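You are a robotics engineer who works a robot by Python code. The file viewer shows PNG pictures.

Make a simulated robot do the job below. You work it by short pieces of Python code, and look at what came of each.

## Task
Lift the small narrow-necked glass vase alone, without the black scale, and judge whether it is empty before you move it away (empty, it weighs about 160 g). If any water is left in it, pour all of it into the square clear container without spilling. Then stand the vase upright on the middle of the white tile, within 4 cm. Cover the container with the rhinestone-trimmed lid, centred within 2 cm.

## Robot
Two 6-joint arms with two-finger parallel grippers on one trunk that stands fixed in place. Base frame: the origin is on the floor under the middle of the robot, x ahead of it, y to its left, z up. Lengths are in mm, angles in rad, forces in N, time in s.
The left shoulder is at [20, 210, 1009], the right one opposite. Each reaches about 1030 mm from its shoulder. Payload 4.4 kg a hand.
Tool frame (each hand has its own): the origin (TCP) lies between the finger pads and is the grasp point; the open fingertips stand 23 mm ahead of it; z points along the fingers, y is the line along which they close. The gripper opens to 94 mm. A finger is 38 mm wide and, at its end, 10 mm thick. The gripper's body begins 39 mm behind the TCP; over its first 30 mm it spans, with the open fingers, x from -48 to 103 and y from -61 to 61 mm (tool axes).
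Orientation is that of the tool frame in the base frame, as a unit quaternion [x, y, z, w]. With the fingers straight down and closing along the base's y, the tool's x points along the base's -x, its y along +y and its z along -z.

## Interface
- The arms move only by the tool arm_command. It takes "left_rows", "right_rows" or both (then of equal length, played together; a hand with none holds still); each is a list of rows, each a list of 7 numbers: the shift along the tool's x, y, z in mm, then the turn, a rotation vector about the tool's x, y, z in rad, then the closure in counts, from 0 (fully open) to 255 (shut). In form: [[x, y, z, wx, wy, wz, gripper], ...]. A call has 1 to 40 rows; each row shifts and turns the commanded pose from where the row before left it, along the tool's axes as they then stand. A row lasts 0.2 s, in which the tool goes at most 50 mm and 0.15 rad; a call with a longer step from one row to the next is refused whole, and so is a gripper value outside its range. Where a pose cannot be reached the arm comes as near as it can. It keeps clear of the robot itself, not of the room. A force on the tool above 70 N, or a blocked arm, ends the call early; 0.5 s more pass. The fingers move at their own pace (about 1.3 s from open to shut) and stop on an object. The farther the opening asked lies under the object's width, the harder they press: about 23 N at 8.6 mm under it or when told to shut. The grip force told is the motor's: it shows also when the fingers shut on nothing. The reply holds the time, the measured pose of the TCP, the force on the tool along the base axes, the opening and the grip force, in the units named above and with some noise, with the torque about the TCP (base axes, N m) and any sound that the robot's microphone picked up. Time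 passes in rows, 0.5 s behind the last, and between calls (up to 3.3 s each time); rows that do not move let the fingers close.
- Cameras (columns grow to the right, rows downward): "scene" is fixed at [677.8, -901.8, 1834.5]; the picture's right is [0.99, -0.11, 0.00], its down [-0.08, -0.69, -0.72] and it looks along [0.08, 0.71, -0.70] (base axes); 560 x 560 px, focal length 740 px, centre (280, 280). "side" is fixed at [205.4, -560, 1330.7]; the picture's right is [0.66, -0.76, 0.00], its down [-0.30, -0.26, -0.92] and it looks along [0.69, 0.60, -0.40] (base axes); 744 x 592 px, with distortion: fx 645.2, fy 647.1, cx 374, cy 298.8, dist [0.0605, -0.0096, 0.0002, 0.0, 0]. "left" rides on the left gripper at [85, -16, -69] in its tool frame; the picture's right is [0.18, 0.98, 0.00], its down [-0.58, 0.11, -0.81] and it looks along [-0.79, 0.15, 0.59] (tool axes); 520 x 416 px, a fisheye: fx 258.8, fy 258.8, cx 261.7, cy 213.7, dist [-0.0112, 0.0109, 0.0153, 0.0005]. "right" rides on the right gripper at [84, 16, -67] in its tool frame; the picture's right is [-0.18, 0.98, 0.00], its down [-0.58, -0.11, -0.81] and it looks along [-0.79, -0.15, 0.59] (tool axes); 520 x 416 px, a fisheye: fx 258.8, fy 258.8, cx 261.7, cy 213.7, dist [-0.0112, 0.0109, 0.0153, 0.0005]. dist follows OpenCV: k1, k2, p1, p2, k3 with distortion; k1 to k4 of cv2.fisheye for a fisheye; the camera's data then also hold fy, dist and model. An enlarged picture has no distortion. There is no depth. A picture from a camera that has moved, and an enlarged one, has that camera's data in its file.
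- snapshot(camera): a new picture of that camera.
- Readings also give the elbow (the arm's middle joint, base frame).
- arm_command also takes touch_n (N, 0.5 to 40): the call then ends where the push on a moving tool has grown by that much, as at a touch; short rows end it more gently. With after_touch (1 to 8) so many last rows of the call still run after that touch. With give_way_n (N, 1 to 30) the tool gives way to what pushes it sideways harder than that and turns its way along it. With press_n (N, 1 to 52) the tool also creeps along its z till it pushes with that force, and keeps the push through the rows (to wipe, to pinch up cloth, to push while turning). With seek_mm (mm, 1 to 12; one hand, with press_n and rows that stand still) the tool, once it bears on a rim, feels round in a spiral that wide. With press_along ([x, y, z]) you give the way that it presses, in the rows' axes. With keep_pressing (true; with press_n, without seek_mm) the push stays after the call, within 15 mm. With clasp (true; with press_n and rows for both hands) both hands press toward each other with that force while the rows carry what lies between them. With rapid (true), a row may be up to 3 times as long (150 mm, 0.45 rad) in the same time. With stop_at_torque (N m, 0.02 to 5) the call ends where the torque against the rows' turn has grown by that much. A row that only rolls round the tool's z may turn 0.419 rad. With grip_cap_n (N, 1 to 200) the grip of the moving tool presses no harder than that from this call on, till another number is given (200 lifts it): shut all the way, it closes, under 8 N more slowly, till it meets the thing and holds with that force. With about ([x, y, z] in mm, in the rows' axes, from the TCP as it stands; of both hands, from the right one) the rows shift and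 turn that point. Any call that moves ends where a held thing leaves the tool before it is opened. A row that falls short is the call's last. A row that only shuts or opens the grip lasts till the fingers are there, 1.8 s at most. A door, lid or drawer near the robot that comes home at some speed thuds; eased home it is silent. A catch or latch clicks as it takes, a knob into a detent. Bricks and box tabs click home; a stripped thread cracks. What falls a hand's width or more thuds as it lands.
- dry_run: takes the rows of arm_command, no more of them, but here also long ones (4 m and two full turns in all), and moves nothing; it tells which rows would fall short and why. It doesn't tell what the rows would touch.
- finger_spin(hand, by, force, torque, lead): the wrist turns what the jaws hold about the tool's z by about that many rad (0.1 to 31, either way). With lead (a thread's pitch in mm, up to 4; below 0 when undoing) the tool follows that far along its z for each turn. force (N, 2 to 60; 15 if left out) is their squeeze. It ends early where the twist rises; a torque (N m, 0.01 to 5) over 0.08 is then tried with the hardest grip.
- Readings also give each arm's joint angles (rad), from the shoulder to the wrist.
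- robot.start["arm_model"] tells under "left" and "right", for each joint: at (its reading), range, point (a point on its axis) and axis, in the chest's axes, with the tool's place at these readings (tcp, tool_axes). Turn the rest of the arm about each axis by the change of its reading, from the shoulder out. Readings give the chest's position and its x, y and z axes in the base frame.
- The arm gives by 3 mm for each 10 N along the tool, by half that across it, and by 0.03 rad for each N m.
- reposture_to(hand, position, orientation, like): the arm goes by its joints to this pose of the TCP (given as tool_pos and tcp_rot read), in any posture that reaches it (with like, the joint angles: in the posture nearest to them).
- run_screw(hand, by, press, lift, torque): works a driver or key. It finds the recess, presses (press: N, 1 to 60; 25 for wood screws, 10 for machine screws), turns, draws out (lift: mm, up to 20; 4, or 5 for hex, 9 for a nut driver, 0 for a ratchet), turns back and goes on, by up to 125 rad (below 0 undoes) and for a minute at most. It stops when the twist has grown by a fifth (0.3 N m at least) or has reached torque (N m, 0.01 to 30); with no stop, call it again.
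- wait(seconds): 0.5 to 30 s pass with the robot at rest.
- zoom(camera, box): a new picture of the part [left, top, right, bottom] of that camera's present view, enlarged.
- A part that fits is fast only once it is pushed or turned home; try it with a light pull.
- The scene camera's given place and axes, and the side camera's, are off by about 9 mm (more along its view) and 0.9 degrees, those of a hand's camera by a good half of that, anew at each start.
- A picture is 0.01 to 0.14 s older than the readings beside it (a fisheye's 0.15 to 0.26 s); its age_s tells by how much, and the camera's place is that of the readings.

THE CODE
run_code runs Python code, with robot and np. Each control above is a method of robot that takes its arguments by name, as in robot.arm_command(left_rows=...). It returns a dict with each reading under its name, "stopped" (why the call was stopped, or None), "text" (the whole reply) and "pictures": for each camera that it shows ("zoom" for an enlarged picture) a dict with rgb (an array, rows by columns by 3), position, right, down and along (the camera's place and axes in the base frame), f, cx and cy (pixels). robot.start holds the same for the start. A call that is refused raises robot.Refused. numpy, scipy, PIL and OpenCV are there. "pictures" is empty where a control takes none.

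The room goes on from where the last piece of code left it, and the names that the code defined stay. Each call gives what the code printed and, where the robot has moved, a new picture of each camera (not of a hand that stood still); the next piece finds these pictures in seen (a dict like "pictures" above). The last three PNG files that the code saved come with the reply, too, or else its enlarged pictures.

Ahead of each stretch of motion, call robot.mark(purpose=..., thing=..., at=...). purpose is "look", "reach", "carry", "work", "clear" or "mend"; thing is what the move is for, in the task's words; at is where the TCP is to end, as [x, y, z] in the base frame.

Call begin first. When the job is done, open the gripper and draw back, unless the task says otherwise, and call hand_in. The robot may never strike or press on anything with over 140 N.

Request:
begin()

```text
The code runs in /workdir/runs/start0.
t: 0.0
left_tool_pos: [638.0, 247.3, 1218.1]
left_tcp_rot: [-0.001, 1.0, -0.001, 0.001]
left_force: [-1.0, 0.1, -0.7]
left_ft_torque: [0.01, -0.03, -0.02]
left_opening: 94.1
left_grip_force: 0.1
left_joint angles: [-0.264, 0.464, 0.0, 1.34, -0.34, 1.436, 0.326]
left_elbow: [257.6, 286.6, 1402.9]
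right_tool_pos: [573.7, -216.8, 1227.2]
right_tcp_rot: [0.0, 1.0, 0.001, 0.0]
right_force: [0.1, 0.7, -0.2]
right_ft_torque: [0.01, -0.01, 0.0]
right_opening: 93.7
right_grip_force: 0.0
right_joint angles: [-0.346, 0.335, 0.0, 1.552, -0.335, 1.388, 0.429]
right_elbow: [199.2, -296.3, 1432.5]
chest position: [-0.5, 0.6, 1009.0]
chest axes: [[1.0, 0.0, 0.0], [0.0, 1.0, 0.0], [0.0, 0.0, 1.0]]
at 0 s; pictures: scene, right, left, side
```

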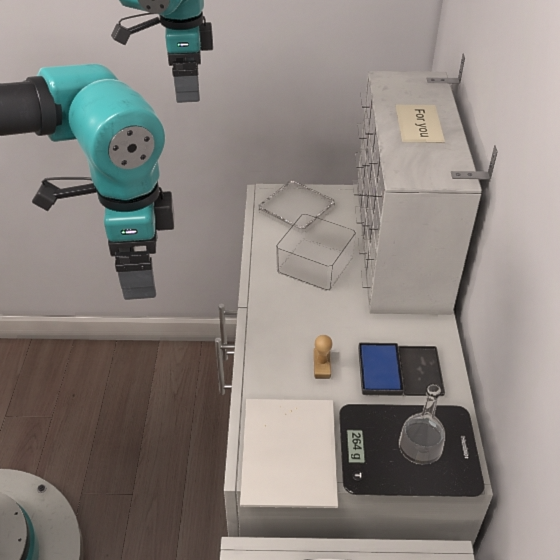

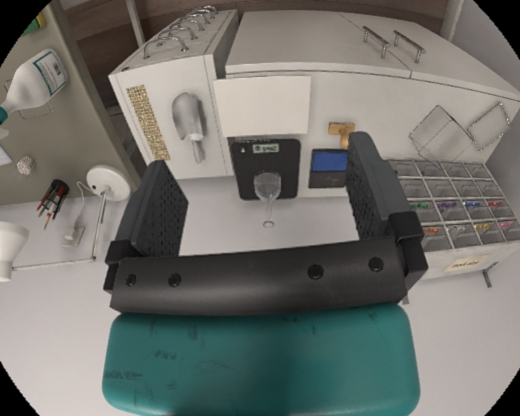

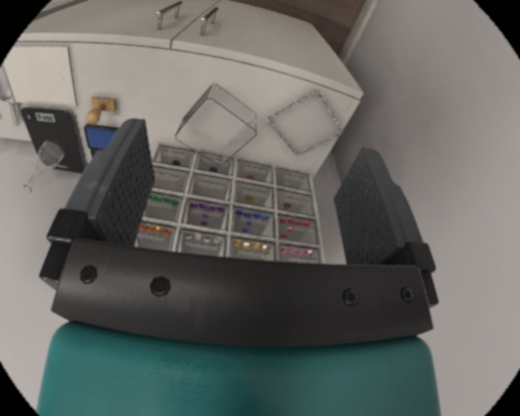

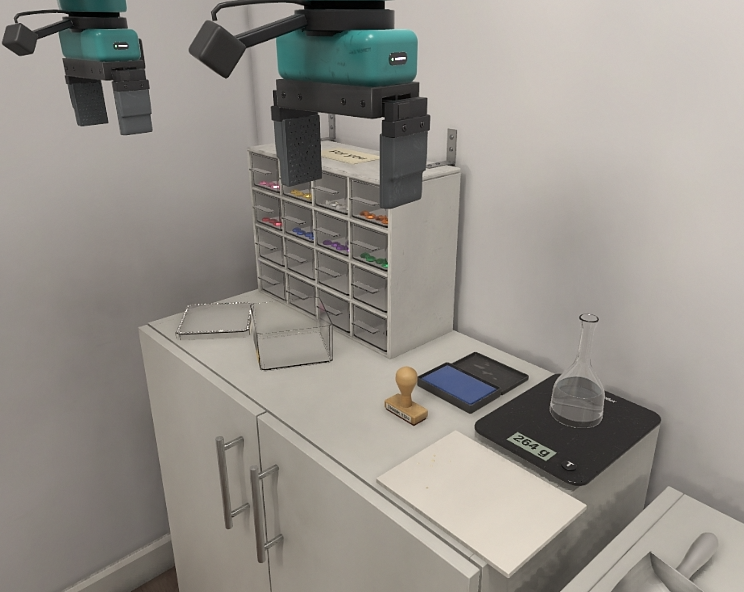

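```python
import numpy as np, cv2
from PIL import Image
print(robot.start.keys())
print(robot.start['arm_model'])
for k,v in robot.start['pictures'].items():
    print(k,{a:b for a,b in v.items() if a!='rgb'})
Z={}
Z['sv']=robot.zoom(camera='side',box=[500,295,660,455])['pictures']['zoom']
Z['cv']=robot.zoom(camera='scene',box=[365,365,485,485])['pictures']['zoom']
Z['sc']=robot.zoom(camera='side',box=[165,250,345,400])['pictures']['zoom']
for k,v in Z.items():
    print(k,v['rgb'].shape,{a:b for a,b in v.items() if a!='rgb'})
```

```text
dict_keys(['stopped', 'text', 't', 'left_tool_pos', 'left_tcp_rot', 'left_force', 'left_ft_torque', 'left_opening', 'left_grip_force', 'left_joint angles', 'left_elbow', 'right_tool_pos', 'right_tcp_rot', 'right_force', 'right_ft_torque', 'right_opening', 'right_grip_force', 'right_joint angles', 'right_elbow', 'chest position', 'chest axes', 'pictures', 'arm_model'])
{'left': {'at': [-0.2632, 0.46478, 0.0, 1.34059, -0.34016, 1.4371, 0.32568], 'range': [[-2.25147, 2.25147], [-1.46608, 2.05949], [0.0, 0.0], [0.03491, 2.56563], [-2.86234, 2.86234], [-2.00713, 2.00713], [-3.00197, 3.00197]], 'point': [[20.0, 148.4, -167.7], [20.0, 209.6, 0.0], [80.7, 237.2, 123.4], [257.8, 286.5, 397.3], [378.3, 260.2, 420.1], [637.5, 247.1, 386.9], [637.6, 247.1, 316.9]], 'axis': [[0.0, 0.3429, 0.9394], [0.2602, 0.907, -0.3311], [0.0, 0.0, 0.0], [0.2602, 0.907, -0.3311], [-0.9391, 0.3174, 0.1316], [0.3202, 0.9474, -0.0004], [-0.0014, 0.0009, 1.0]], 'slides': [False, False, False, False, False, False, False], 'tcp': [637.7, 247.0, 209.9], 'tool_axes': [[-1.0, 0.0002, -0.0014], [0.0002, 1.0, -0.0009], [0.0014, -0.0009, -1.0]]}, 'right': {'at': [-0.34558, 0.33528, 0.0, 1.5516, -0.33475, 1.38771, 0.42883], 'range': [[-2.25147, 2.25147], [-1.46608, 2.05949],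 [0.0, 0.0], [0.03491, 2.56563], [-2.86234, 2.86234], [-2.00713, 2.00713], [-3.00197, 3.00197]], 'point': [[20.0, -148.4, -167.7], [20.0, -209.6, 0.0], [63.4, -240.4, 129.8], [201.2, -295.1, 424.5], [319.2, -256.0, 441.1], [573.8, -217.2, 395.4], [573.9, -217.2, 325.4]], 'axis': [[0.0, 0.3429, -0.9394], [-0.3387, 0.8839, 0.3226], [0.0, 0.0, 0.0], [-0.3387, 0.8839, 0.3226], [0.8943, 0.409, -0.1816], [-0.416, 0.9094, -0.0005], [0.0007, -0.0003, -1.0]], 'slides': [False, False, False, False, False, False, False], 'tcp': [573.9, -217.3, 218.4], 'tool_axes': [[-1.0, -0.0001, -0.0007], [-0.0001, 1.0, -0.0003], [0.0007, -0.0003, -1.0]]}}
scene {'position': array([ 677.8, -901.8, 1834.5]), 'right': array([ 0.9937, -0.1117,  0.    ]), 'down': array([-0.078 , -0.6936, -0.7162]), 'along': array([ 0.08  ,  0.7117, -0.6979]), 'f': 740.1, 'cx': 280.0, 'cy': 280.0, 'age_s': 0.03}
right {'position': array([ 489.7, -202.6, 1293.7]), 'right': array([1.833e-01, 9.830e-01, 7.000e-04]), 'down': array([ 0.5808, -0.1088,  0.8067]), 'along': array([ 0.7931, -0.1474, -0.591 ]), 'f': 258.8, 'cx': 261.7, 'cy': 213.7, 'fy': 258.8, 'dist': array([-0.0112,  0.0109,  0.0153,  0.0005]), 'model': 'fisheye', 'age_s': 0.238}
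left {'position': array([ 551.6,  231. , 1287.2]), 'right': array([-1.837e-01,  9.830e-01,  1.000e-04]), 'down': array([0.5813, 0.1086, 0.8064]), 'along': array([ 0.7927,  0.1482, -0.5913]), 'f': 258.8, 'cx': 261.7, 'cy': 213.7, 'fy': 258.8, 'dist': array([-0.0112,  0.0109,  0.0153,  0.0005]), 'model': 'fisheye', 'age_s': 0.177}
side {'position': array([ 205.4, -560. , 1330.7]), 'right': array([ 0.6553, -0.7554,  0.    ]), 'down': array([-0.303 , -0.2629, -0.916 ]), 'along': array([ 0.6919,  0.6003, -0.4012]), 'f': 645.2, 'cx': 374.0, 'cy': 298.8, 'fy': 647.1, 'dist': array([ 0.0605, -0.0096,  0.0002,  0.    ,  0.    ]), 'model': 'radial', 'age_s': 0.042}
sv (590, 744, 3) {'position': array([ 205.4, -560. , 1330.7]), 'right': array([ 0.6553, -0.7554,  0.    ]), 'down': array([-0.303 , -0.2629, -0.916 ]), 'along': array([ 0.6919,  0.6003, -0.4012]), 'f': 2400.8, 'cx': -387.3, 'cy': 13.9, 'age_s': 0.042}
cv (560, 560, 3) {'position': array([ 677.8, -901.8, 1834.5]), 'right': array([ 0.9937, -0.1117,  0.    ]), 'down': array([-0.078 , -0.6936, -0.7162]), 'along': array([ 0.08  ,  0.7117, -0.6979]), 'f': 3453.9, 'cx': -396.7, 'cy': -396.7, 'age_s': 0.03}
sc (590, 744, 3) {'position': array([ 205.4, -560. , 1330.7]), 'right': array([ 0.6553, -0.7554,  0.    ]), 'down': array([-0.303 , -0.2629, -0.916 ]), 'along': array([ 0.6919,  0.6003, -0.4012]), 'f': 2549.2, 'cx': 839.5, 'cy': 192.2, 'age_s': 0.042}
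at 0 s; pictures: 002_zoom.png, 003_zoom.png, 004_zoom.png
```

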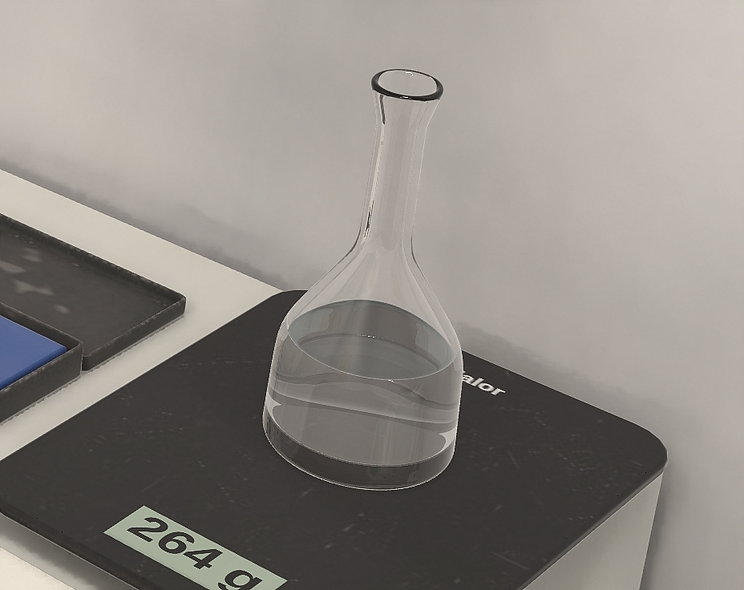

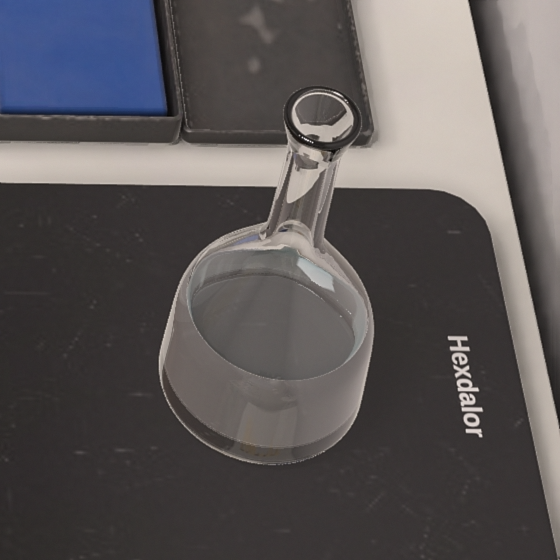

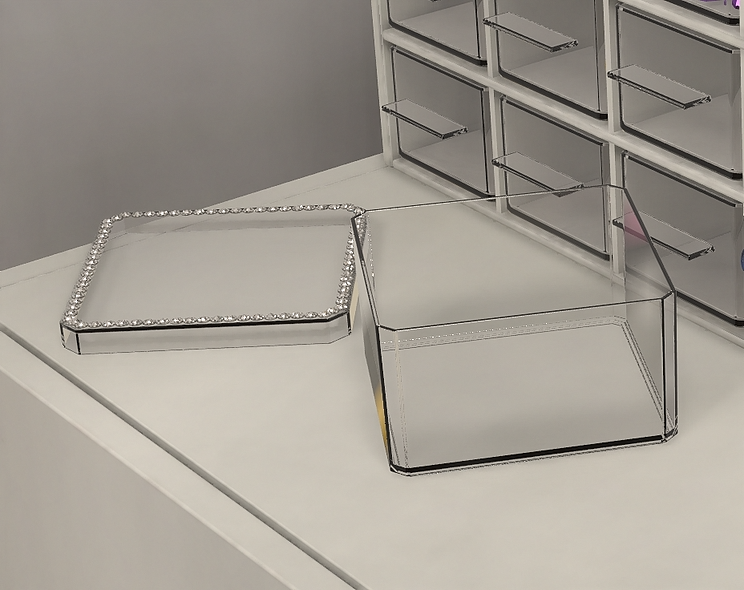

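```python
Z['cc']=robot.zoom(camera='scene',box=[245,172,369,296])['pictures']['zoom']
Z['lc']=robot.zoom(camera='left',box=[165,50,365,210])['pictures']['zoom']
Z['sl']=robot.zoom(camera='side',box=[165,280,275,368])['pictures']['zoom']
for k,v in Z.items():
    print(k,v['rgb'].shape,{a:b for a,b in v.items() if a!='rgb'})
```

```text
sv (590, 744, 3) {'position': array([ 205.4, -560. , 1330.7]), 'right': array([ 0.6553, -0.7554,  0.    ]), 'down': array([-0.303 , -0.2629, -0.916 ]), 'along': array([ 0.6919,  0.6003, -0.4012]), 'f': 2400.8, 'cx': -387.3, 'cy': 13.9, 'age_s': 0.042}
cv (560, 560, 3) {'position': array([ 677.8, -901.8, 1834.5]), 'right': array([ 0.9937, -0.1117,  0.    ]), 'down': array([-0.078 , -0.6936, -0.7162]), 'along': array([ 0.08  ,  0.7117, -0.6979]), 'f': 3453.9, 'cx': -396.7, 'cy': -396.7, 'age_s': 0.03}
sc (590, 744, 3) {'position': array([ 205.4, -560. , 1330.7]), 'right': array([ 0.6553, -0.7554,  0.    ]), 'down': array([-0.303 , -0.2629, -0.916 ]), 'along': array([ 0.6919,  0.6003, -0.4012]), 'f': 2549.2, 'cx': 839.5, 'cy': 192.2, 'age_s': 0.042}
cc (560, 560, 3) {'position': array([ 677.8, -901.8, 1834.5]), 'right': array([ 0.9937, -0.1117,  0.    ]), 'down': array([-0.078 , -0.6936, -0.7162]), 'along': array([ 0.08  ,  0.7117, -0.6979]), 'f': 3342.5, 'cx': 158.1, 'cy': 487.7, 'age_s': 0.03}
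lc (520, 520, 3) {'position': array([ 551.6,  231. , 1287.2]), 'right': array([-1.837e-01,  9.830e-01,  1.000e-04]), 'down': array([0.5813, 0.1086, 0.8064]), 'along': array([ 0.7927,  0.1482, -0.5913]), 'f': 544.7, 'cx': 250.2, 'cy': 477.4, 'age_s': 0.177}
sl (590, 744, 3) {'position': array([ 205.4, -560. , 1330.7]), 'right': array([ 0.6553, -0.7554,  0.    ]), 'down': array([-0.303 , -0.2629, -0.916 ]), 'along': array([ 0.6919,  0.6003, -0.4012]), 'f': 4350.0, 'cx': 1405.1, 'cy': 126.0, 'age_s': 0.042}
at 0 s; pictures: 005_zoom.png, 006_zoom.png, 007_zoom.png
```

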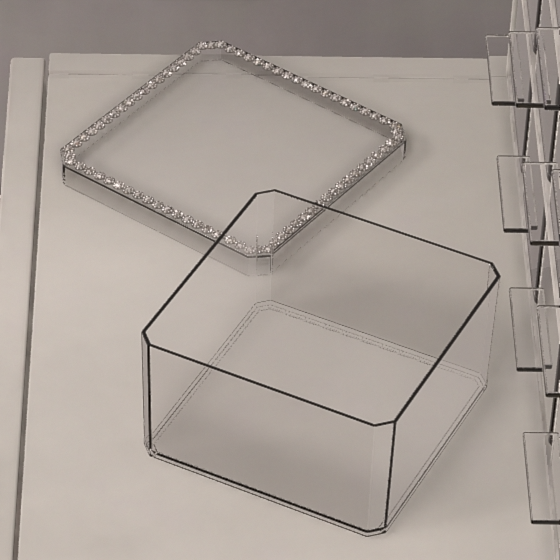

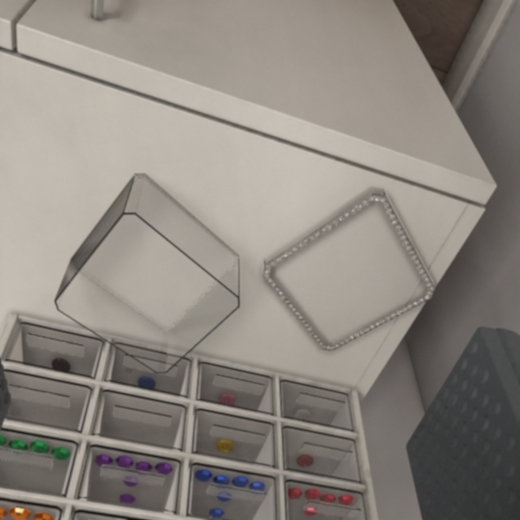

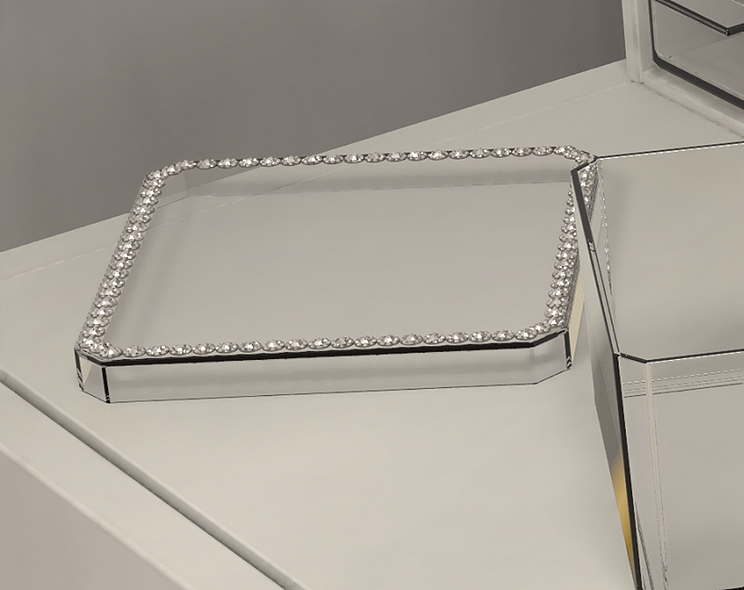

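```python
from scipy.spatial.transform import Rotation as Rot
np.set_printoptions(precision=3,suppress=True,linewidth=160)
def ray(c,u,v):
    fx=c['f'];fy=c.get('fy',fx)
    K=np.array([[fx,0,c['cx']],[0,fy,c['cy']],[0,0,1.]])
    p=np.array([[[u,v]]],float)
    m=c.get('model')
    if m=='fisheye': x,y=cv2.fisheye.undistortPoints(p,K,np.array(c['dist'],float))[0,0]
    elif m=='radial': x,y=cv2.undistortPoints(p,K,np.array(c['dist'],float))[0,0]
    else: x,y=(u-c['cx'])/fx,(v-c['cy'])/fy
    d=x*np.array(c['right'])+y*np.array(c['down'])+np.array(c['along'])
    return np.array(c['position'],float),d/np.linalg.norm(d)
def proj(c,P):
    P=np.atleast_2d(P)-c['position']
    Q=np.stack([P@c['right'],P@c['down'],P@c['along']],1)
    fx=c['f'];fy=c.get('fy',fx)
    K=np.array([[fx,0,c['cx']],[0,fy,c['cy']],[0,0,1.]])
    m=c.get('model')
    if m=='fisheye': return cv2.fisheye.projectPoints(Q[None],np.zeros(3),np.zeros(3),K,np.array(c['dist'],float))[0][0]
    if m=='radial': return cv2.projectPoints(Q,np.zeros(3),np.zeros(3),K,np.array(c['dist'],float))[0][:,0]
    return np.stack([fx*Q[:,0]/Q[:,2]+c['cx'],fy*Q[:,1]/Q[:,2]+c['cy']],1)
def tri(*obs):
    A=np.zeros((3,3));b=np.zeros(3);R=[]
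    for c,u,v in obs:
        o,d=ray(c,u,v);M=np.eye(3)-np.outer(d,d);A+=M;b+=M@o;R.append((o,M))
    p=np.linalg.solve(A,b)
    return p,np.array([np.linalg.norm(M@(p-o)) for o,M in R])
def onz(c,u,v,z):
    o,d=ray(c,u,v);return o+d*(z-o[2])/d[2]
S=robot.start['pictures']
print('container top')
for a,b,c in [((146,339),(387,329),(129,212)),((385,423),(669,294),(58,303)),((495,269),(617,186),(164,372)),((266,192),(358,215),(239,301))]:
    print(tri((Z['cc'],*a),(Z['sc'],*b),(Z['lc'],*c)))
print('container bottom')
print(tri((Z['cc'],148,453),(Z['sc'],398,474),(Z['lc'],140,174)))
print(tri((Z['cc'],376,535),(Z['sc'],671,439)))
print('lid top')
for a,b,c in [((62,158),(89,358),(380,193)),((261,256),(550,338),(264,270)),((405,133),(583,152),(328,350)),((211,41),(160,167),(434,294))]:
    print(tri((Z['cc'],*a),(Z['sl'],*b),(Z['lc'],*c)))
print('lid bottom',tri((Z['cc'],63,178),(Z['sl'],93,396),(Z['lc'],378,189)))
print('vase top',tri((Z['cv'],323,118),(Z['sv'],407.5,84),(S['right'],268,224)))
Z['rv']=robot.zoom(camera='right',box=[195,60,375,240])['pictures']['zoom']
Z['st']=robot.zoom(camera='side',box=[365,345,675,592])['pictures']['zoom']
Z['ct']=robot.zoom(camera='scene',box=[215,270,505,560])['pictures']['zoom']
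```

```text
container top
(array([788.621, 181.07 , 864.678]), array([5.57 , 6.134, 3.156]))
(array([885.295, 117.342, 864.899]), array([4.09 , 5.085, 2.319]))
(array([952.493, 216.422, 862.692]), array([4.092, 5.399, 2.084]))
(array([855.26 , 280.221, 862.215]), array([5.436, 6.889, 2.935]))
container bottom
(array([789.807, 181.686, 796.416]), array([5.29 , 6.918, 3.119]))
(array([890.032, 128.444, 787.827]), array([2.498, 2.498]))
lid top
(array([768.88 , 390.939, 800.776]), array([6.527, 6.106, 4.164]))
(array([857.794, 304.965, 802.555]), array([5.193, 6.612, 2.86 ]))
(array([944.057, 396.934, 800.465]), array([5.389, 6.965, 1.955]))
(array([856.101, 484.911, 798.453]), array([5.927, 7.31 , 2.55 ]))
lid bottom (array([769.698, 391.457, 788.776]), array([6.176, 6.823, 3.295]))
vase top (array([ 971.052, -273.046,  967.798]), array([3.296, 4.188, 4.6  ]))
at 0 s; pictures: 008_zoom.png, 009_zoom.png, 010_zoom.png
```

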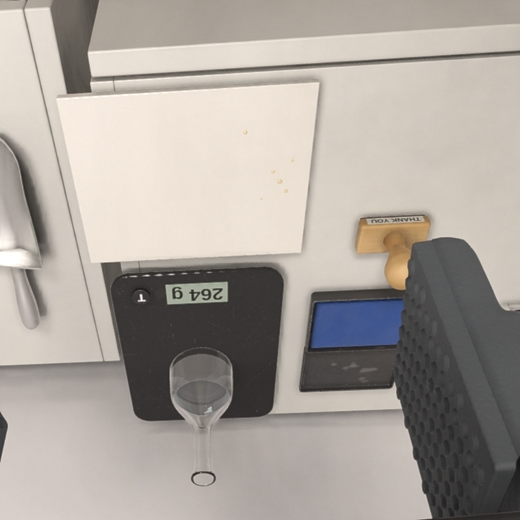

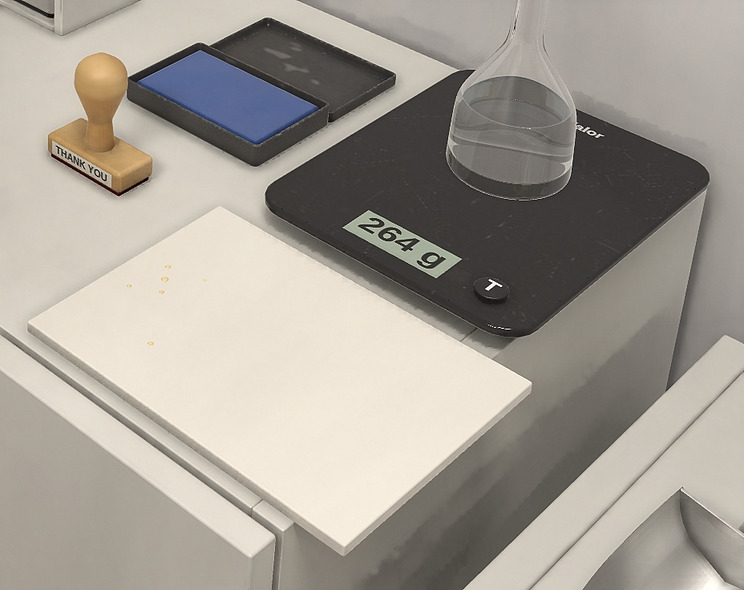

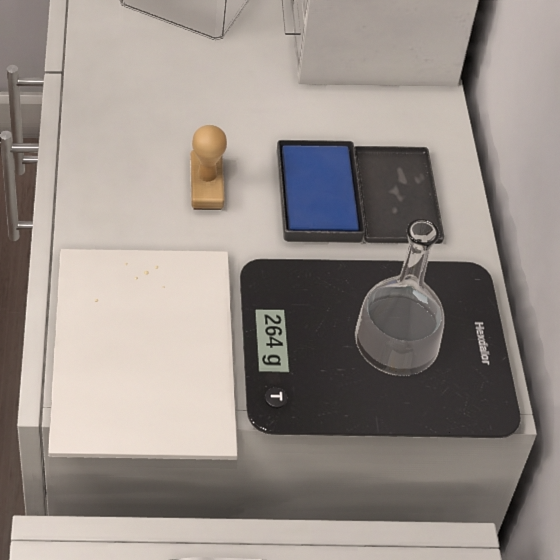

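```python
Z['sgr']=robot.zoom(camera='side',box=[255,70,445,220])['pictures']['zoom']
Z['sgl']=robot.zoom(camera='side',box=[45,45,170,145])['pictures']['zoom']
Z['cgr']=robot.zoom(camera='scene',box=[85,210,185,310])['pictures']['zoom']
```

```text
at 0 s; pictures: 011_zoom.png, 012_zoom.png, 013_zoom.png
```

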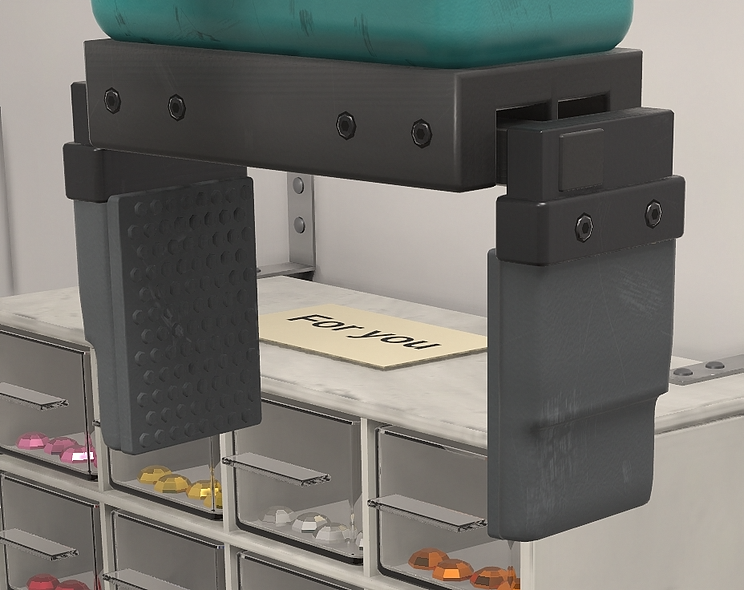

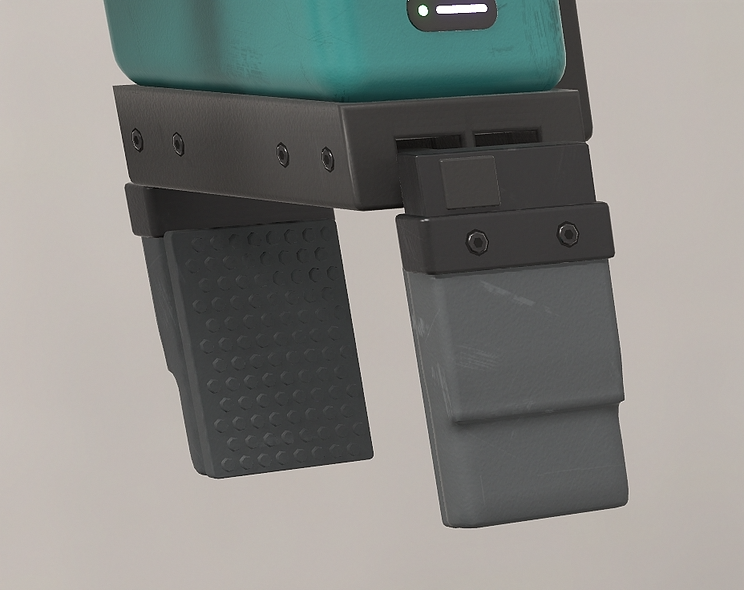

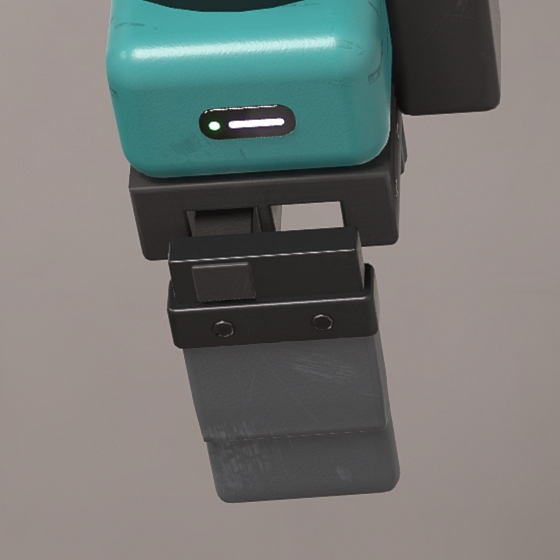

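```python
Z['cgl']=robot.zoom(camera='scene',box=[135,15,235,115])['pictures']['zoom']
Z['cd']=robot.zoom(camera='scene',box=[235,50,515,330])['pictures']['zoom']
Z['sd']=robot.zoom(camera='side',box=[125,115,485,400])['pictures']['zoom']
```

```text
at 0 s; pictures: 014_zoom.png, 015_zoom.png, 016_zoom.png
```

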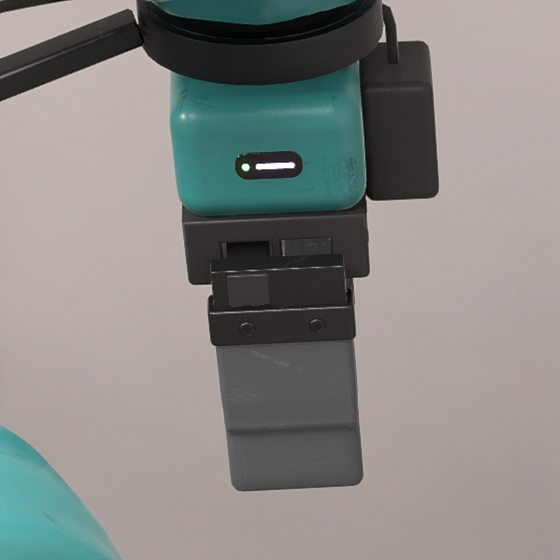

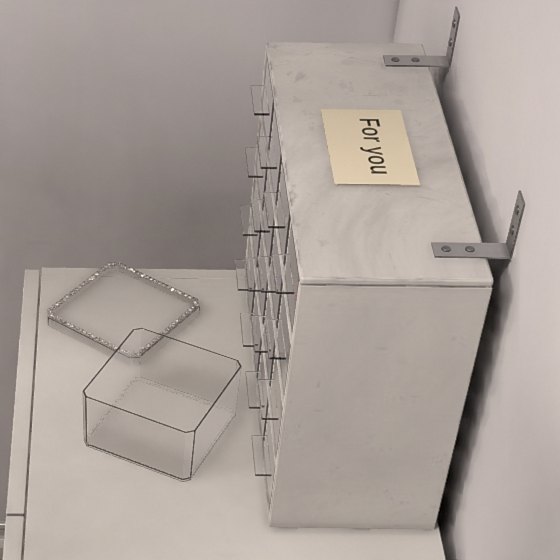

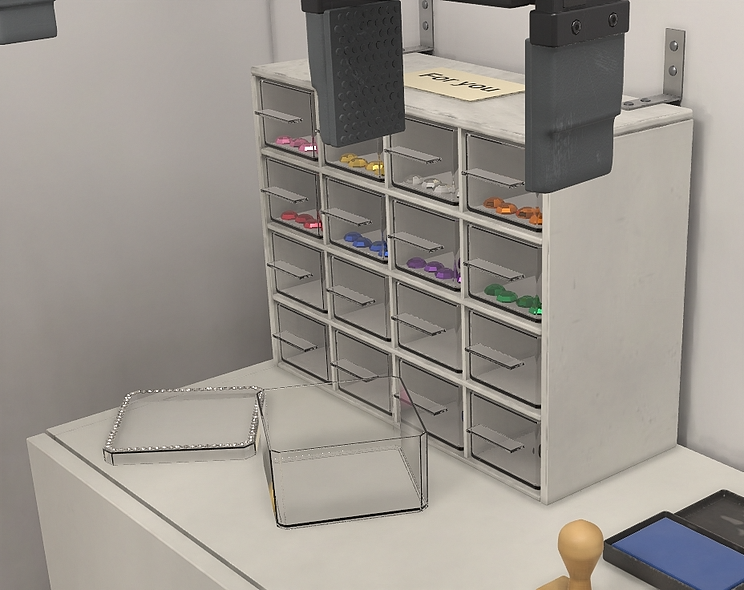

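```python
Z['rc']=robot.zoom(camera='right',box=[385,60,520,195])['pictures']['zoom']
Z['lv']=robot.zoom(camera='left',box=[0,35,165,200])['pictures']['zoom']
Z['ll']=robot.zoom(camera='left',box=[258,70,368,180])['pictures']['zoom']
```

```text
at 0 s; pictures: 017_zoom.png, 018_zoom.png, 019_zoom.png
```

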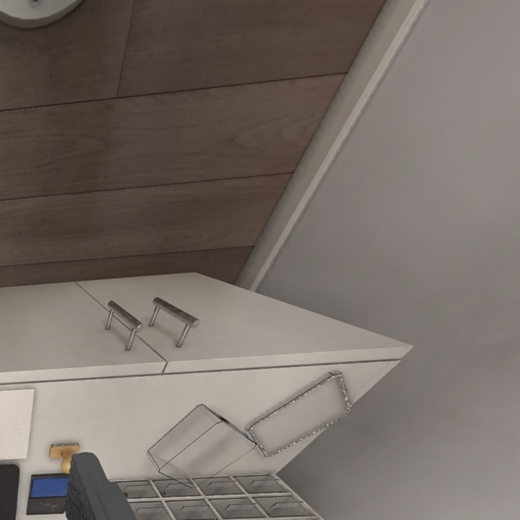

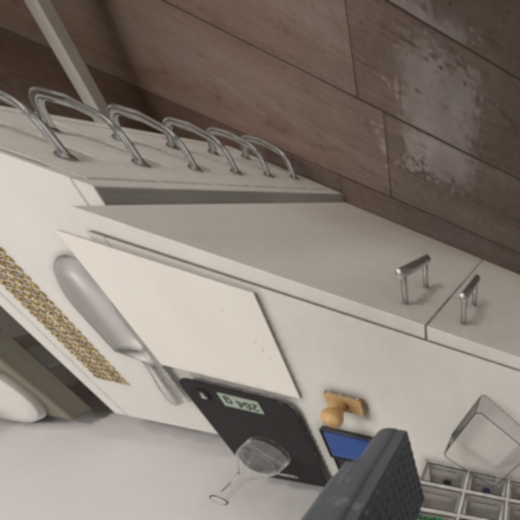

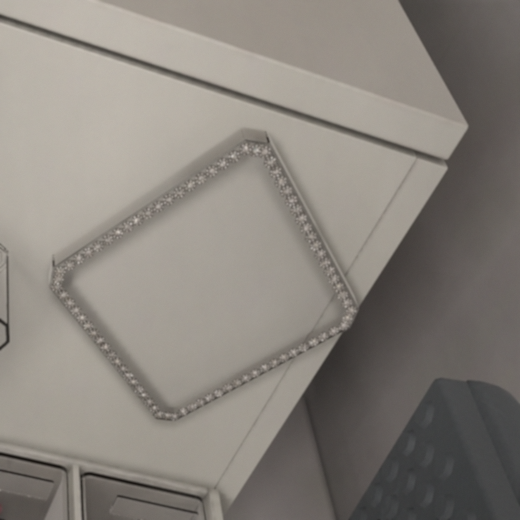

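```python
from scipy.optimize import least_squares
camof=lambda k:{'s':'side','c':'scene','l':'left','r':'right'}[k[0]]
pts={
'c0':[('cc',146,339),('sc',387,329),('lc',129,212),('rc',221,421)],
'c1':[('cc',385,423),('sc',669,294),('lc',58,303),('rc',160,470)],
'c2':[('cc',495,269),('sc',617,186),('lc',164,372)],
'c3':[('cc',266,192),('sc',358,215),('lc',239,301)],
'cb0':[('cc',146,451),('sc',398,474),('lc',140,174),('rc',201,405)],
'l0':[('cc',62,158),('sl',89,358),('ll',257,141)],
'l1':[('cc',261,256),('sl',550,338),('ll',51,275)],
'l2':[('cc',405,133),('sl',583,152),('ll',166,419)],
'l3':[('cc',211,41),('sl',160,167),('ll',353,323)],
'vt':[('cv',323,118),('sv',407.5,84),('rv',203.5,478.5),('lv',218,499)],
't0':[('ct',61,250),('st',27,322),('rv',319,83),('lv',254,291)],
't1':[('ct',228,252),('st',219,207),('rv',301,253),('lv',299,398)],
't2':[('ct',237,456),('st',531,382),('rv',90,263)],
't3':[('ct',49,454),('st',344,546),('rv',57,98),('lv',57,231)],
'T':[('ct',276,397),('st',492,286),('rv',141,298)],
'd0':[('ct',256,309.5),('st',343,227),('rv',227.5,281.5)],
'd2':[('ct',289,372.5),('st',461,257),('rv',167,305)],
'doorL':[('cd',25,269),('sd',26,438),('ll',468,126),('rc',413,347)],
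'topL':[('cc',49,53),('sd',48,428),('ll',448,166),('rc',399,362)],
'doorM':[('ct',46,71.5),('rc',167,362),('lv',427,324)],
'doorR':[('st',276,537),('rv',88,52),('lv',76,207),('ct',17,427)],
'cabb':[('cd',270,526),('sd',547,504),('lc',12,314)],
'cabt':[('cd',492,279),('sd',693,110)],
'cabtl':[('cd',267,43),('sd',251,68)],
'cabbb':[('cd',434,529),('sd',677,445)],
}
RT=np.array([573.8,-217.1,1227.3]);LT=np.array([637.8,247.1,1218.5])
known=[('sgr',133,456,RT+[-19,47,-23]),('sgr',262,424,RT+[19,47,-23]),('sgr',488,537,RT+[-19,-47,-23]),('sgr',652,505,RT+[19,-57,-23]),
('sgl',214,479,LT+[-19,47,-23]),('sgl',374,459,LT+[19,47,-23]),('sgl',444,526,LT+[-19,-47,-23]),('sgl',632,506,LT+[19,-57,-23]),
('cgr',217,506,RT+[-19,-57,-23]),('cgr',402,492,RT+[19,-57,-23]),('cgl',232,493,LT+[-19,-57,-23]),('cgl',364,486,LT+[19,-57,-23])]
cams=['side','scene','left','right']
def corr(c,p):
    # p: dpos in camera axes, rot in camera axes
    A=np.stack([c['right'],c['down'],c['along']],1)
    B=A@Rot.from_rotvec(p[3:]).as_matrix()
    d=dict(c);d['position']=np.array(c['position'])+A@p[:3];d['right'],d['down'],d['along']=B.T
    return d
names=list(pts)
P0=np.array([tri(*[(Z[k],u,v) for k,u,v in pts[n]])[0] for n in names])
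def res(x):
    C={c:x[6*i:6*i+6] for i,c in enumerate(cams)};P=dict(zip(names,x[24:].reshape(-1,3)))
    r=[]
    for c in cams:
        s=1 if c in('side','scene') else .55
        r+=list(C[c][:3]/(np.array([5,5,8])*s))+list(C[c][3:]/(0.010*s))
    for n in names:
        for k,u,v in pts[n]:
            c=corr(Z[k],C[camof(k)]); sg=max(1.0,c['f']/1500) if camof(k) in('side','scene') else max(1,c['f']/500)
            r+=list((proj(c,P[n])[0]-[u,v])/sg)
    for k,u,v,p in known:
        r+=list((proj(corr(Z[k],C[camof(k)]),p)[0]-[u,v])/4)
    for g in (['c0','c1','c2','c3'],['l0','l1','l2','l3'],['t0','t1','t2','t3'],['doorL','doorM','doorR'],['topL','cabb','cabbb','cb0']):
        z=np.array([P[n][2] for n in g]);r+=list((z-z.mean())/.5)
    return np.array(r)
sol=least_squares(res,np.r_[np.zeros(24),P0.ravel()],loss='soft_l1',x_scale=np.r_[np.tile([5,5,5,.01,.01,.01],4),np.ones(P0.size)*5])
CC={c:sol.x[6*i:6*i+6] for i,c in enumerate(cams)};PP=dict(zip(names,sol.x[24:].reshape(-1,3)))
print(CC);print(np.sqrt(np.mean(sol.fun**2)),np.abs(sol.fun).max())
for n in names:print(n,PP[n])
ZC={k:corr(v,CC[camof(k)]) for k,v in Z.items()}
for g in 'clt':
    Q=np.array([PP[g+str(i)] for i in range(4)]);print(g,Q.mean(0),[ (round(np.linalg.norm(Q[(i+1)%4]-Q[i]),1),round(np.degrees(np.arctan2(*(Q[(i+1)%4]-Q[i])[[1,0]])),1)) for i in range(4)])
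```

```text
{'side': array([-0.481, -1.598,  5.318,  0.002,  0.005,  0.002]), 'scene': array([-1.877,  2.878, -9.993,  0.004, -0.004, -0.008]), 'left': array([ 1.039,  2.087,  5.746,  0.006, -0.013,  0.006]), 'right': array([ -2.508,   1.123, -13.547,   0.003,   0.012,  -0.005])}
1.59064653834759 16.66800374202453
c0 [784.943 177.02  871.808]
c1 [880.864 113.465 871.779]
c2 [946.035 209.476 871.745]
c3 [849.766 272.776 871.819]
cb0 [785.794 177.547 804.817]
l0 [764.254 378.497 814.624]
l1 [851.219 295.181 814.576]
l2 [935.123 383.209 814.664]
l3 [848.592 467.157 814.823]
vt [ 970.846 -270.745  970.154]
t0 [ 699.914 -138.67   808.466]
t1 [ 847.652 -156.047  808.465]
t2 [ 824.491 -352.713  808.576]
t3 [ 677.104 -335.147  808.141]
T [ 861.735 -312.864  823.784]
d0 [ 860.055 -227.345  821.028]
d2 [ 876.68  -289.125  821.488]
doorL [746.357 480.986 801.069]
topL [765.862 477.975 804.7  ]
doorM [700.466  89.288 800.95 ]
doorR [ 657.506 -305.213  801.096]
cabb [951.704  45.211 804.675]
cabt [1106.589   26.853 1101.383]
cabtl [ 997.478  437.901 1099.599]
cabbb [1107.45    25.094  804.857]
c [865.402 193.184 871.788] [(np.float64(115.1), np.float64(-33.5)), (np.float64(116.0), np.float64(55.8)), (np.float64(115.2), np.float64(146.7)), (np.float64(115.6), np.float64(-124.1))]
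l [849.797 381.011 814.672] [(np.float64(120.4), np.float64(-43.8)), (np.float64(121.6), np.float64(46.4)), (np.float64(120.6), np.float64(135.9)), (np.float64(122.4), np.float64(-133.6))]
t [ 762.29  -245.645  808.412] [(np.float64(148.8), np.float64(-6.7)), (np.float64(198.0), np.float64(-96.7)), (np.float64(148.4), np.float64(173.2)), (np.float64(197.8), np.float64(83.4))]
at 0 s; pictures: none, as the robot has not moved
```

```python
def show():
    for n in names:
        print(n,[(k,np.round(proj(ZC[k],PP[n])[0]-[u,v],1).tolist()) for k,u,v in pts[n]])
    for k,u,v,p in known: print(k,proj(ZC[k],p)[0]-[u,v],proj(Z[k],p)[0]-[u,v])
show()
print({k:Z[k]['f'] for k in Z})
```

```text
c0 [('cc', [-0.9, 0.5]), ('sc', [-0.5, -0.3]), ('lc', [0.4, -0.1]), ('rc', [-1.5, 1.3])]
c1 [('cc', [-0.3, 0.4]), ('sc', [-1.3, 0.6]), ('lc', [-0.2, 1.4]), ('rc', [-0.5, 0.6])]
c2 [('cc', [1.4, -1.1]), ('sc', [-1.3, 0.6]), ('lc', [-1.1, 0.2])]
c3 [('cc', [-1.1, 0.3]), ('sc', [0.6, 0.1]), ('lc', [0.4, 0.2])]
cb0 [('cc', [0.8, -0.9]), ('sc', [0.8, -0.6]), ('lc', [0.7, -1.7]), ('rc', [-1.1, -0.6])]
l0 [('cc', [-0.0, 0.7]), ('sl', [0.3, -1.4]), ('ll', [0.2, -0.4])]
l1 [('cc', [-2.1, 0.4]), ('sl', [0.7, -1.0]), ('ll', [0.1, 0.7])]
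l2 [('cc', [-0.2, -1.6]), ('sl', [0.6, 1.0]), ('ll', [-0.2, -0.1])]
l3 [('cc', [1.0, -0.5]), ('sl', [3.0, 0.8]), ('ll', [2.1, -3.5])]
vt [('cv', [-0.8, -0.1]), ('sv', [0.1, 0.2]), ('rv', [-0.5, 1.3]), ('lv', [0.7, -0.1])]
t0 [('ct', [-0.7, 0.1]), ('st', [1.0, -0.1]), ('rv', [0.7, -1.4]), ('lv', [0.2, 0.4])]
t1 [('ct', [-0.2, 0.3]), ('st', [0.4, -0.6]), ('rv', [-0.2, -0.9]), ('lv', [1.8, -0.7])]
t2 [('ct', [0.2, 0.3]), ('st', [0.1, 0.1]), ('rv', [1.2, -0.5])]
t3 [('ct', [0.0, -0.4]), ('st', [0.5, -0.7]), ('rv', [-0.4, -0.3]), ('lv', [0.2, -3.0])]
T [('ct', [0.2, 0.2]), ('st', [-0.3, -0.2]), ('rv', [-0.5, -0.2])]
d0 [('ct', [-0.0, 0.7]), ('st', [-0.5, -0.1]), ('rv', [-0.1, 0.7])]
d2 [('ct', [-0.1, -1.0]), ('st', [0.6, 0.3]), ('rv', [0.4, -0.2])]
doorL [('cd', [0.0, 0.7]), ('sd', [-0.0, -0.1]), ('ll', [0.2, 0.6]), ('rc', [0.1, -0.2])]
topL [('cc', [0.5, 0.5]), ('sd', [-1.3, 0.1]), ('ll', [-4.1, 2.6]), ('rc', [0.5, -0.6])]
doorM [('ct', [-0.9, 0.3]), ('rc', [1.0, 0.3]), ('lv', [-0.7, 1.6])]
doorR [('st', [-17.4, 12.1]), ('rv', [-0.2, 6.0]), ('lv', [-2.9, 1.7]), ('ct', [5.7, -0.4])]
cabb [('cd', [0.4, -0.3]), ('sd', [-0.0, -0.6]), ('lc', [-0.3, -1.8])]
cabt [('cd', [0.2, 0.7]), ('sd', [-0.4, -0.5])]
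cabtl [('cd', [-0.1, -0.2]), ('sd', [0.2, 0.2])]
cabbb [('cd', [0.3, -0.0]), ('sd', [-0.2, 0.5])]
sgr [ 2.715 -0.025] [17.259 -8.098]
sgr [ 4.101 -0.207] [17.32 -7.66]
sgr [-3.534 -0.548] [ 6.898 -9.433]
sgr [ 0.362 -0.039] [ 9.277 -8.185]
sgl [ 0.506 -0.345] [33.301 -9.628]
sgl [ 1.926 -0.575] [32.918 -9.556]
sgl [-4.067  0.114] [26.925 -9.413]
sgl [-0.598  2.058] [28.387 -7.138]
cgr [1.319 0.109] [-34.295   6.886]
cgr [-4.879  1.46 ] [-38.254   6.504]
cgl [ 3.025 -2.368] [-34.364 -12.864]
cgl [-0.574 -1.899] [-36.696 -13.424]
{'sv': 2400.8, 'cv': 3453.9, 'sc': 2549.2, 'cc': 3342.5, 'lc': 544.7, 'sl': 4350.0, 'rv': 618.0, 'st': 1564.3, 'ct': 1429.2, 'sgr': 2532.2, 'sgl': 3851.7, 'cgr': 4144.7, 'cgl': 4144.7, 'cd': 1480.2, 'sd': 1342.2, 'rc': 251.7, 'lv': 248.9, 'll': 973.6}
at 0 s; pictures: none, as the robot has not moved
```

```python
def toolR(q): return Rot.from_quat(q).as_matrix()
def ov(c,segs=(),dots=(),name='ov.png',scale=1,col=(255,0,0)):
    im=np.ascontiguousarray(c['rgb']).copy()
    if scale!=1: im=cv2.resize(im,None,fx=scale,fy=scale,interpolation=cv2.INTER_CUBIC)
    for s in segs:
        p=proj(c,np.array(s,float))*scale-0.5
        cv2.polylines(im,[np.round(p*16).astype(np.int32)],False,col,1,cv2.LINE_AA,4)
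    for d in dots:
        p=proj(c,np.array(d,float))[0]*scale-0.5
        cv2.circle(im,tuple(int(a) for a in np.round(p*16)),32,col,1,cv2.LINE_AA,4)
    if name: Image.fromarray(im).save(name)
    return im
ims=[]
for h,boxes in (('right',([115,140,205,230],[320,115,410,205])),('left',([90,100,180,190],[320,130,410,220]))):
    R=toolR(robot.start[h+'_tcp_rot']);p=np.array(robot.start[h+'_tool_pos'])
    row=[]
    for i,b in enumerate(boxes):
        c=robot.zoom(camera=h,box=b)['pictures']['zoom'];Z[h[0]+'f'+str(i)]=c
        print(h,c['position'],R.T@(c['position']-p))
        row.append(ov(c,dots=[p+R@[x,y,23] for x in(-19,19) for y in(-57,-47,47,57)],name=None))
    Image.fromarray(np.hstack(row)).save(h+'_f.png')
```

```text
right [ 489.7 -202.6 1293.7] [ 84.     14.333 -66.471]
right [ 489.7 -202.6 1293.7] [ 84.     14.333 -66.471]
left [ 551.6  231.  1287.2] [ 86.294 -16.266 -69.24 ]
left [ 551.6  231.  1287.2] [ 86.294 -16.266 -69.24 ]
at 0 s; pictures: right_f.png, left_f.png
```

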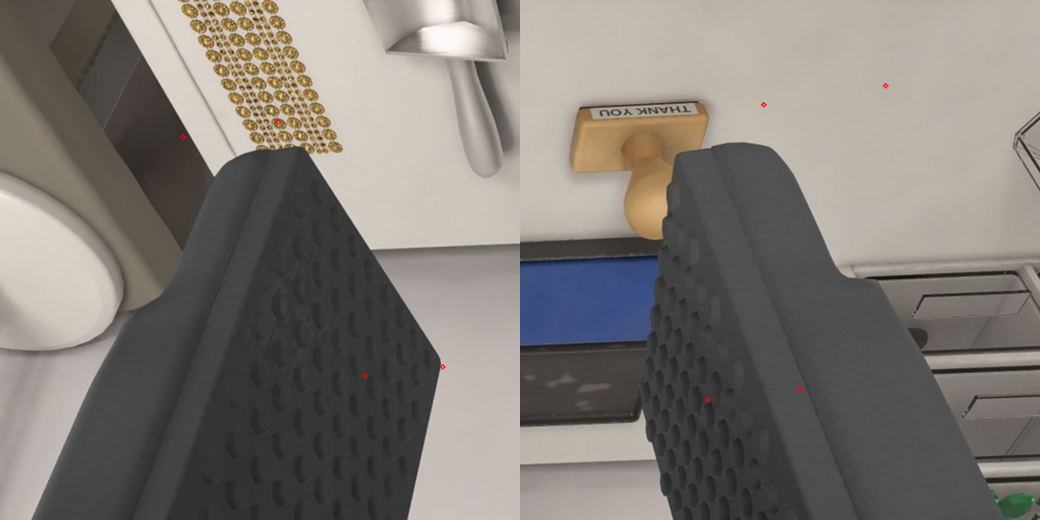

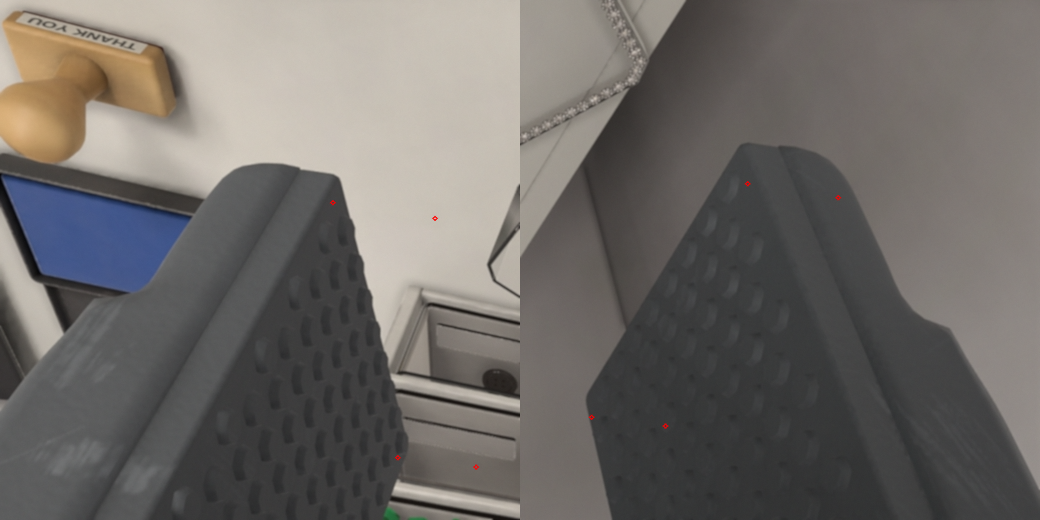

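```python
del pts['doorR']
known+= [('rf0',304,145,RT+[-19,-47,-23]),('rf0',442,362,RT+[19,-47,-23]),('rf1',155,152,RT+[-19,47,-23]),
('lf0',338,174,LT+[-19,-47,-23]),('lf1',224,141,LT+[-19,47,-23]),('lf1',65,399,LT+[19,47,-23])]
names=list(pts)
P0=np.array([PP[n] for n in names])
def res(x):
    C={c:x[6*i:6*i+6] for i,c in enumerate(cams)};P=dict(zip(names,x[24:].reshape(-1,3)))
    r=[]
    for c in cams:
        s=1 if c in('side','scene') else .6
        r+=list(C[c][:3]/(np.array([5,5,9])*s))+list(C[c][3:]/(0.010*s))
    for n in names:
        for k,u,v in pts[n]:
            c=corr(Z[k],C[camof(k)]); sg=max(1.0,c['f']/1500) if camof(k) in('side','scene') else max(1,c['f']/500)
            r+=list((proj(c,P[n])[0]-[u,v])/sg)
    for k,u,v,p in known:
        r+=list((proj(corr(Z[k],C[camof(k)]),p)[0]-[u,v])/(3 if k[0] in 'sc' else 7))
    for g in (['c0','c1','c2','c3'],['l0','l1','l2','l3'],['t0','t1','t2','t3'],['doorL','doorM'],['topL','cabb','cabbb','cb0']):
        z=np.array([P[n][2] for n in g]);r+=list((z-z.mean())/.5)
    return np.array(r)
sol=least_squares(res,np.r_[np.concatenate([CC[c] for c in cams]),P0.ravel()],loss='soft_l1',f_scale=2,x_scale=np.r_[np.tile([5,5,5,.01,.01,.01],4),np.ones(P0.size)*5])
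CC={c:sol.x[6*i:6*i+6] for i,c in enumerate(cams)};PP=dict(zip(names,sol.x[24:].reshape(-1,3)))
print(CC);print(np.sqrt(np.mean(sol.fun**2)),np.abs(sol.fun).max())
for n in names:print(n,PP[n])
ZC={k:corr(v,CC[camof(k)]) for k,v in Z.items()}
for g in 'clt':
    Q=np.array([PP[g+str(i)] for i in range(4)]);print(g,Q.mean(0),[ (round(float(np.linalg.norm(Q[(i+1)%4]-Q[i])),1),round(float(np.degrees(np.arctan2(*(Q[(i+1)%4]-Q[i])[[1,0]]))),1)) for i in range(4)])
for k,u,v,p in known: print(k,proj(ZC[k],p)[0]-[u,v])
# vase silhouette: closest approach of rays to vertical axis
V=PP['vt']
def sil(c,u,v):
    o,d=ray(c,u,v);t=(V[:2]-o[:2])@d[:2]/(d[:2]@d[:2]);p=o+t*d
    n=np.array([d[1],-d[0]]);n/=np.linalg.norm(n)
    return round(float((p[:2]-V[:2])@n),1),round(float(p[2]),1)
for uv in [(371,81),(444,89),(377,125),(425,135),(363,220),(412,235),(350,255),(420,270),(283,320),(456,335),(275,345),(464,370),(263,420),(458,435)]: print(uv,sil(ZC['sv'],*uv))
for uv in [(284,115),(362,122),(160,365),(373,325),(175,295)]: print(uv,sil(ZC['cv'],*uv))
```

```text
{'side': array([ 0.374, -2.572,  7.053,  0.   ,  0.003,  0.003]), 'scene': array([-4.197,  3.881, -9.379,  0.005, -0.002, -0.009]), 'left': array([ 6.049,  2.358,  8.887,  0.007, -0.015,  0.008]), 'right': array([  1.294,   1.571, -13.445,   0.005,   0.01 ,  -0.005])}
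0.6686403787706802 2.5351036204560233
c0 [786.623 181.346 869.364]
c1 [882.677 117.311 869.32 ]
c2 [948.066 213.676 869.285]
c3 [851.638 277.231 869.402]
cb0 [787.681 181.967 802.075]
l0 [765.962 383.354 812.202]
l1 [853.059 299.667 812.127]
l2 [937.087 387.781 812.236]
l3 [850.647 472.182 812.43 ]
vt [ 972.29  -268.497  968.245]
t0 [ 701.238 -135.773  806.282]
t1 [ 848.96  -153.543  806.411]
t2 [ 825.731 -350.718  806.606]
t3 [ 678.438 -333.029  806.048]
T [ 862.908 -310.813  822.002]
d0 [ 861.347 -225.037  819.127]
d2 [ 877.917 -287.     819.597]
doorL [748.378 486.546 798.13 ]
topL [767.829 483.569 801.907]
doorM [701.741  93.339 797.881]
cabb [953.84   48.922 801.928]
cabt [1108.466   29.849 1099.727]
cabtl [ 999.489  442.297 1098.152]
cabbb [1110.041   28.915  802.052]
c [867.251 197.391 869.343] [(115.4, -33.7), (116.5, 55.8), (115.5, 146.6), (115.8, -124.1)]
l [851.689 385.746 812.249] [(120.8, -43.9), (121.8, 46.4), (120.8, 135.7), (122.7, -133.6)]
t [ 763.592 -243.266  806.337] [(148.8, -6.9), (198.5, -96.7), (148.4, 173.2), (198.6, 83.4)]
sgr [1.993 0.114]
sgr [ 3.979 -0.555]
sgr [-3.476 -0.245]
sgr [ 1.239 -0.301]
sgl [ 0.397 -0.668]
sgl [ 2.11  -1.302]
sgl [-4.411 -0.349]
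sgl [-0.587  1.145]
cgr [1.24  0.161]
cgr [-4.687  1.674]
cgl [ 1.757 -1.401]
cgl [-1.754 -0.727]
rf0 [ 0.783 -1.888]
rf0 [5.044 2.701]
rf1 [-0.1   -0.412]
lf0 [ 8.551 -1.587]
lf1 [-2.573 -1.112]
lf1 [-4.589  2.17 ]
(371, 81) (-12.2, 967.7)
(444, 89) (12.3, 968.5)
(377, 125) (-8.1, 951.0)
(425, 135) (8.3, 949.8)
(363, 220) (-8.4, 912.6)
(412, 235) (9.0, 909.7)
(350, 255) (-11.2, 897.7)
(420, 270) (13.5, 896.2)
(283, 320) (-31.6, 866.7)
(456, 335) (29.0, 872.6)
(275, 345) (-33.3, 855.6)
(464, 370) (33.7, 858.9)
(263, 420) (-34.2, 822.3)
(458, 435) (35.2, 831.3)
(284, 115) (-11.8, 964.8)
(362, 122) (11.9, 971.4)
(160, 365) (-33.7, 816.4)
(373, 325) (31.5, 872.0)
(175, 295) (-33.6, 858.4)
at 0 s; pictures: none, as the robot has not moved
```

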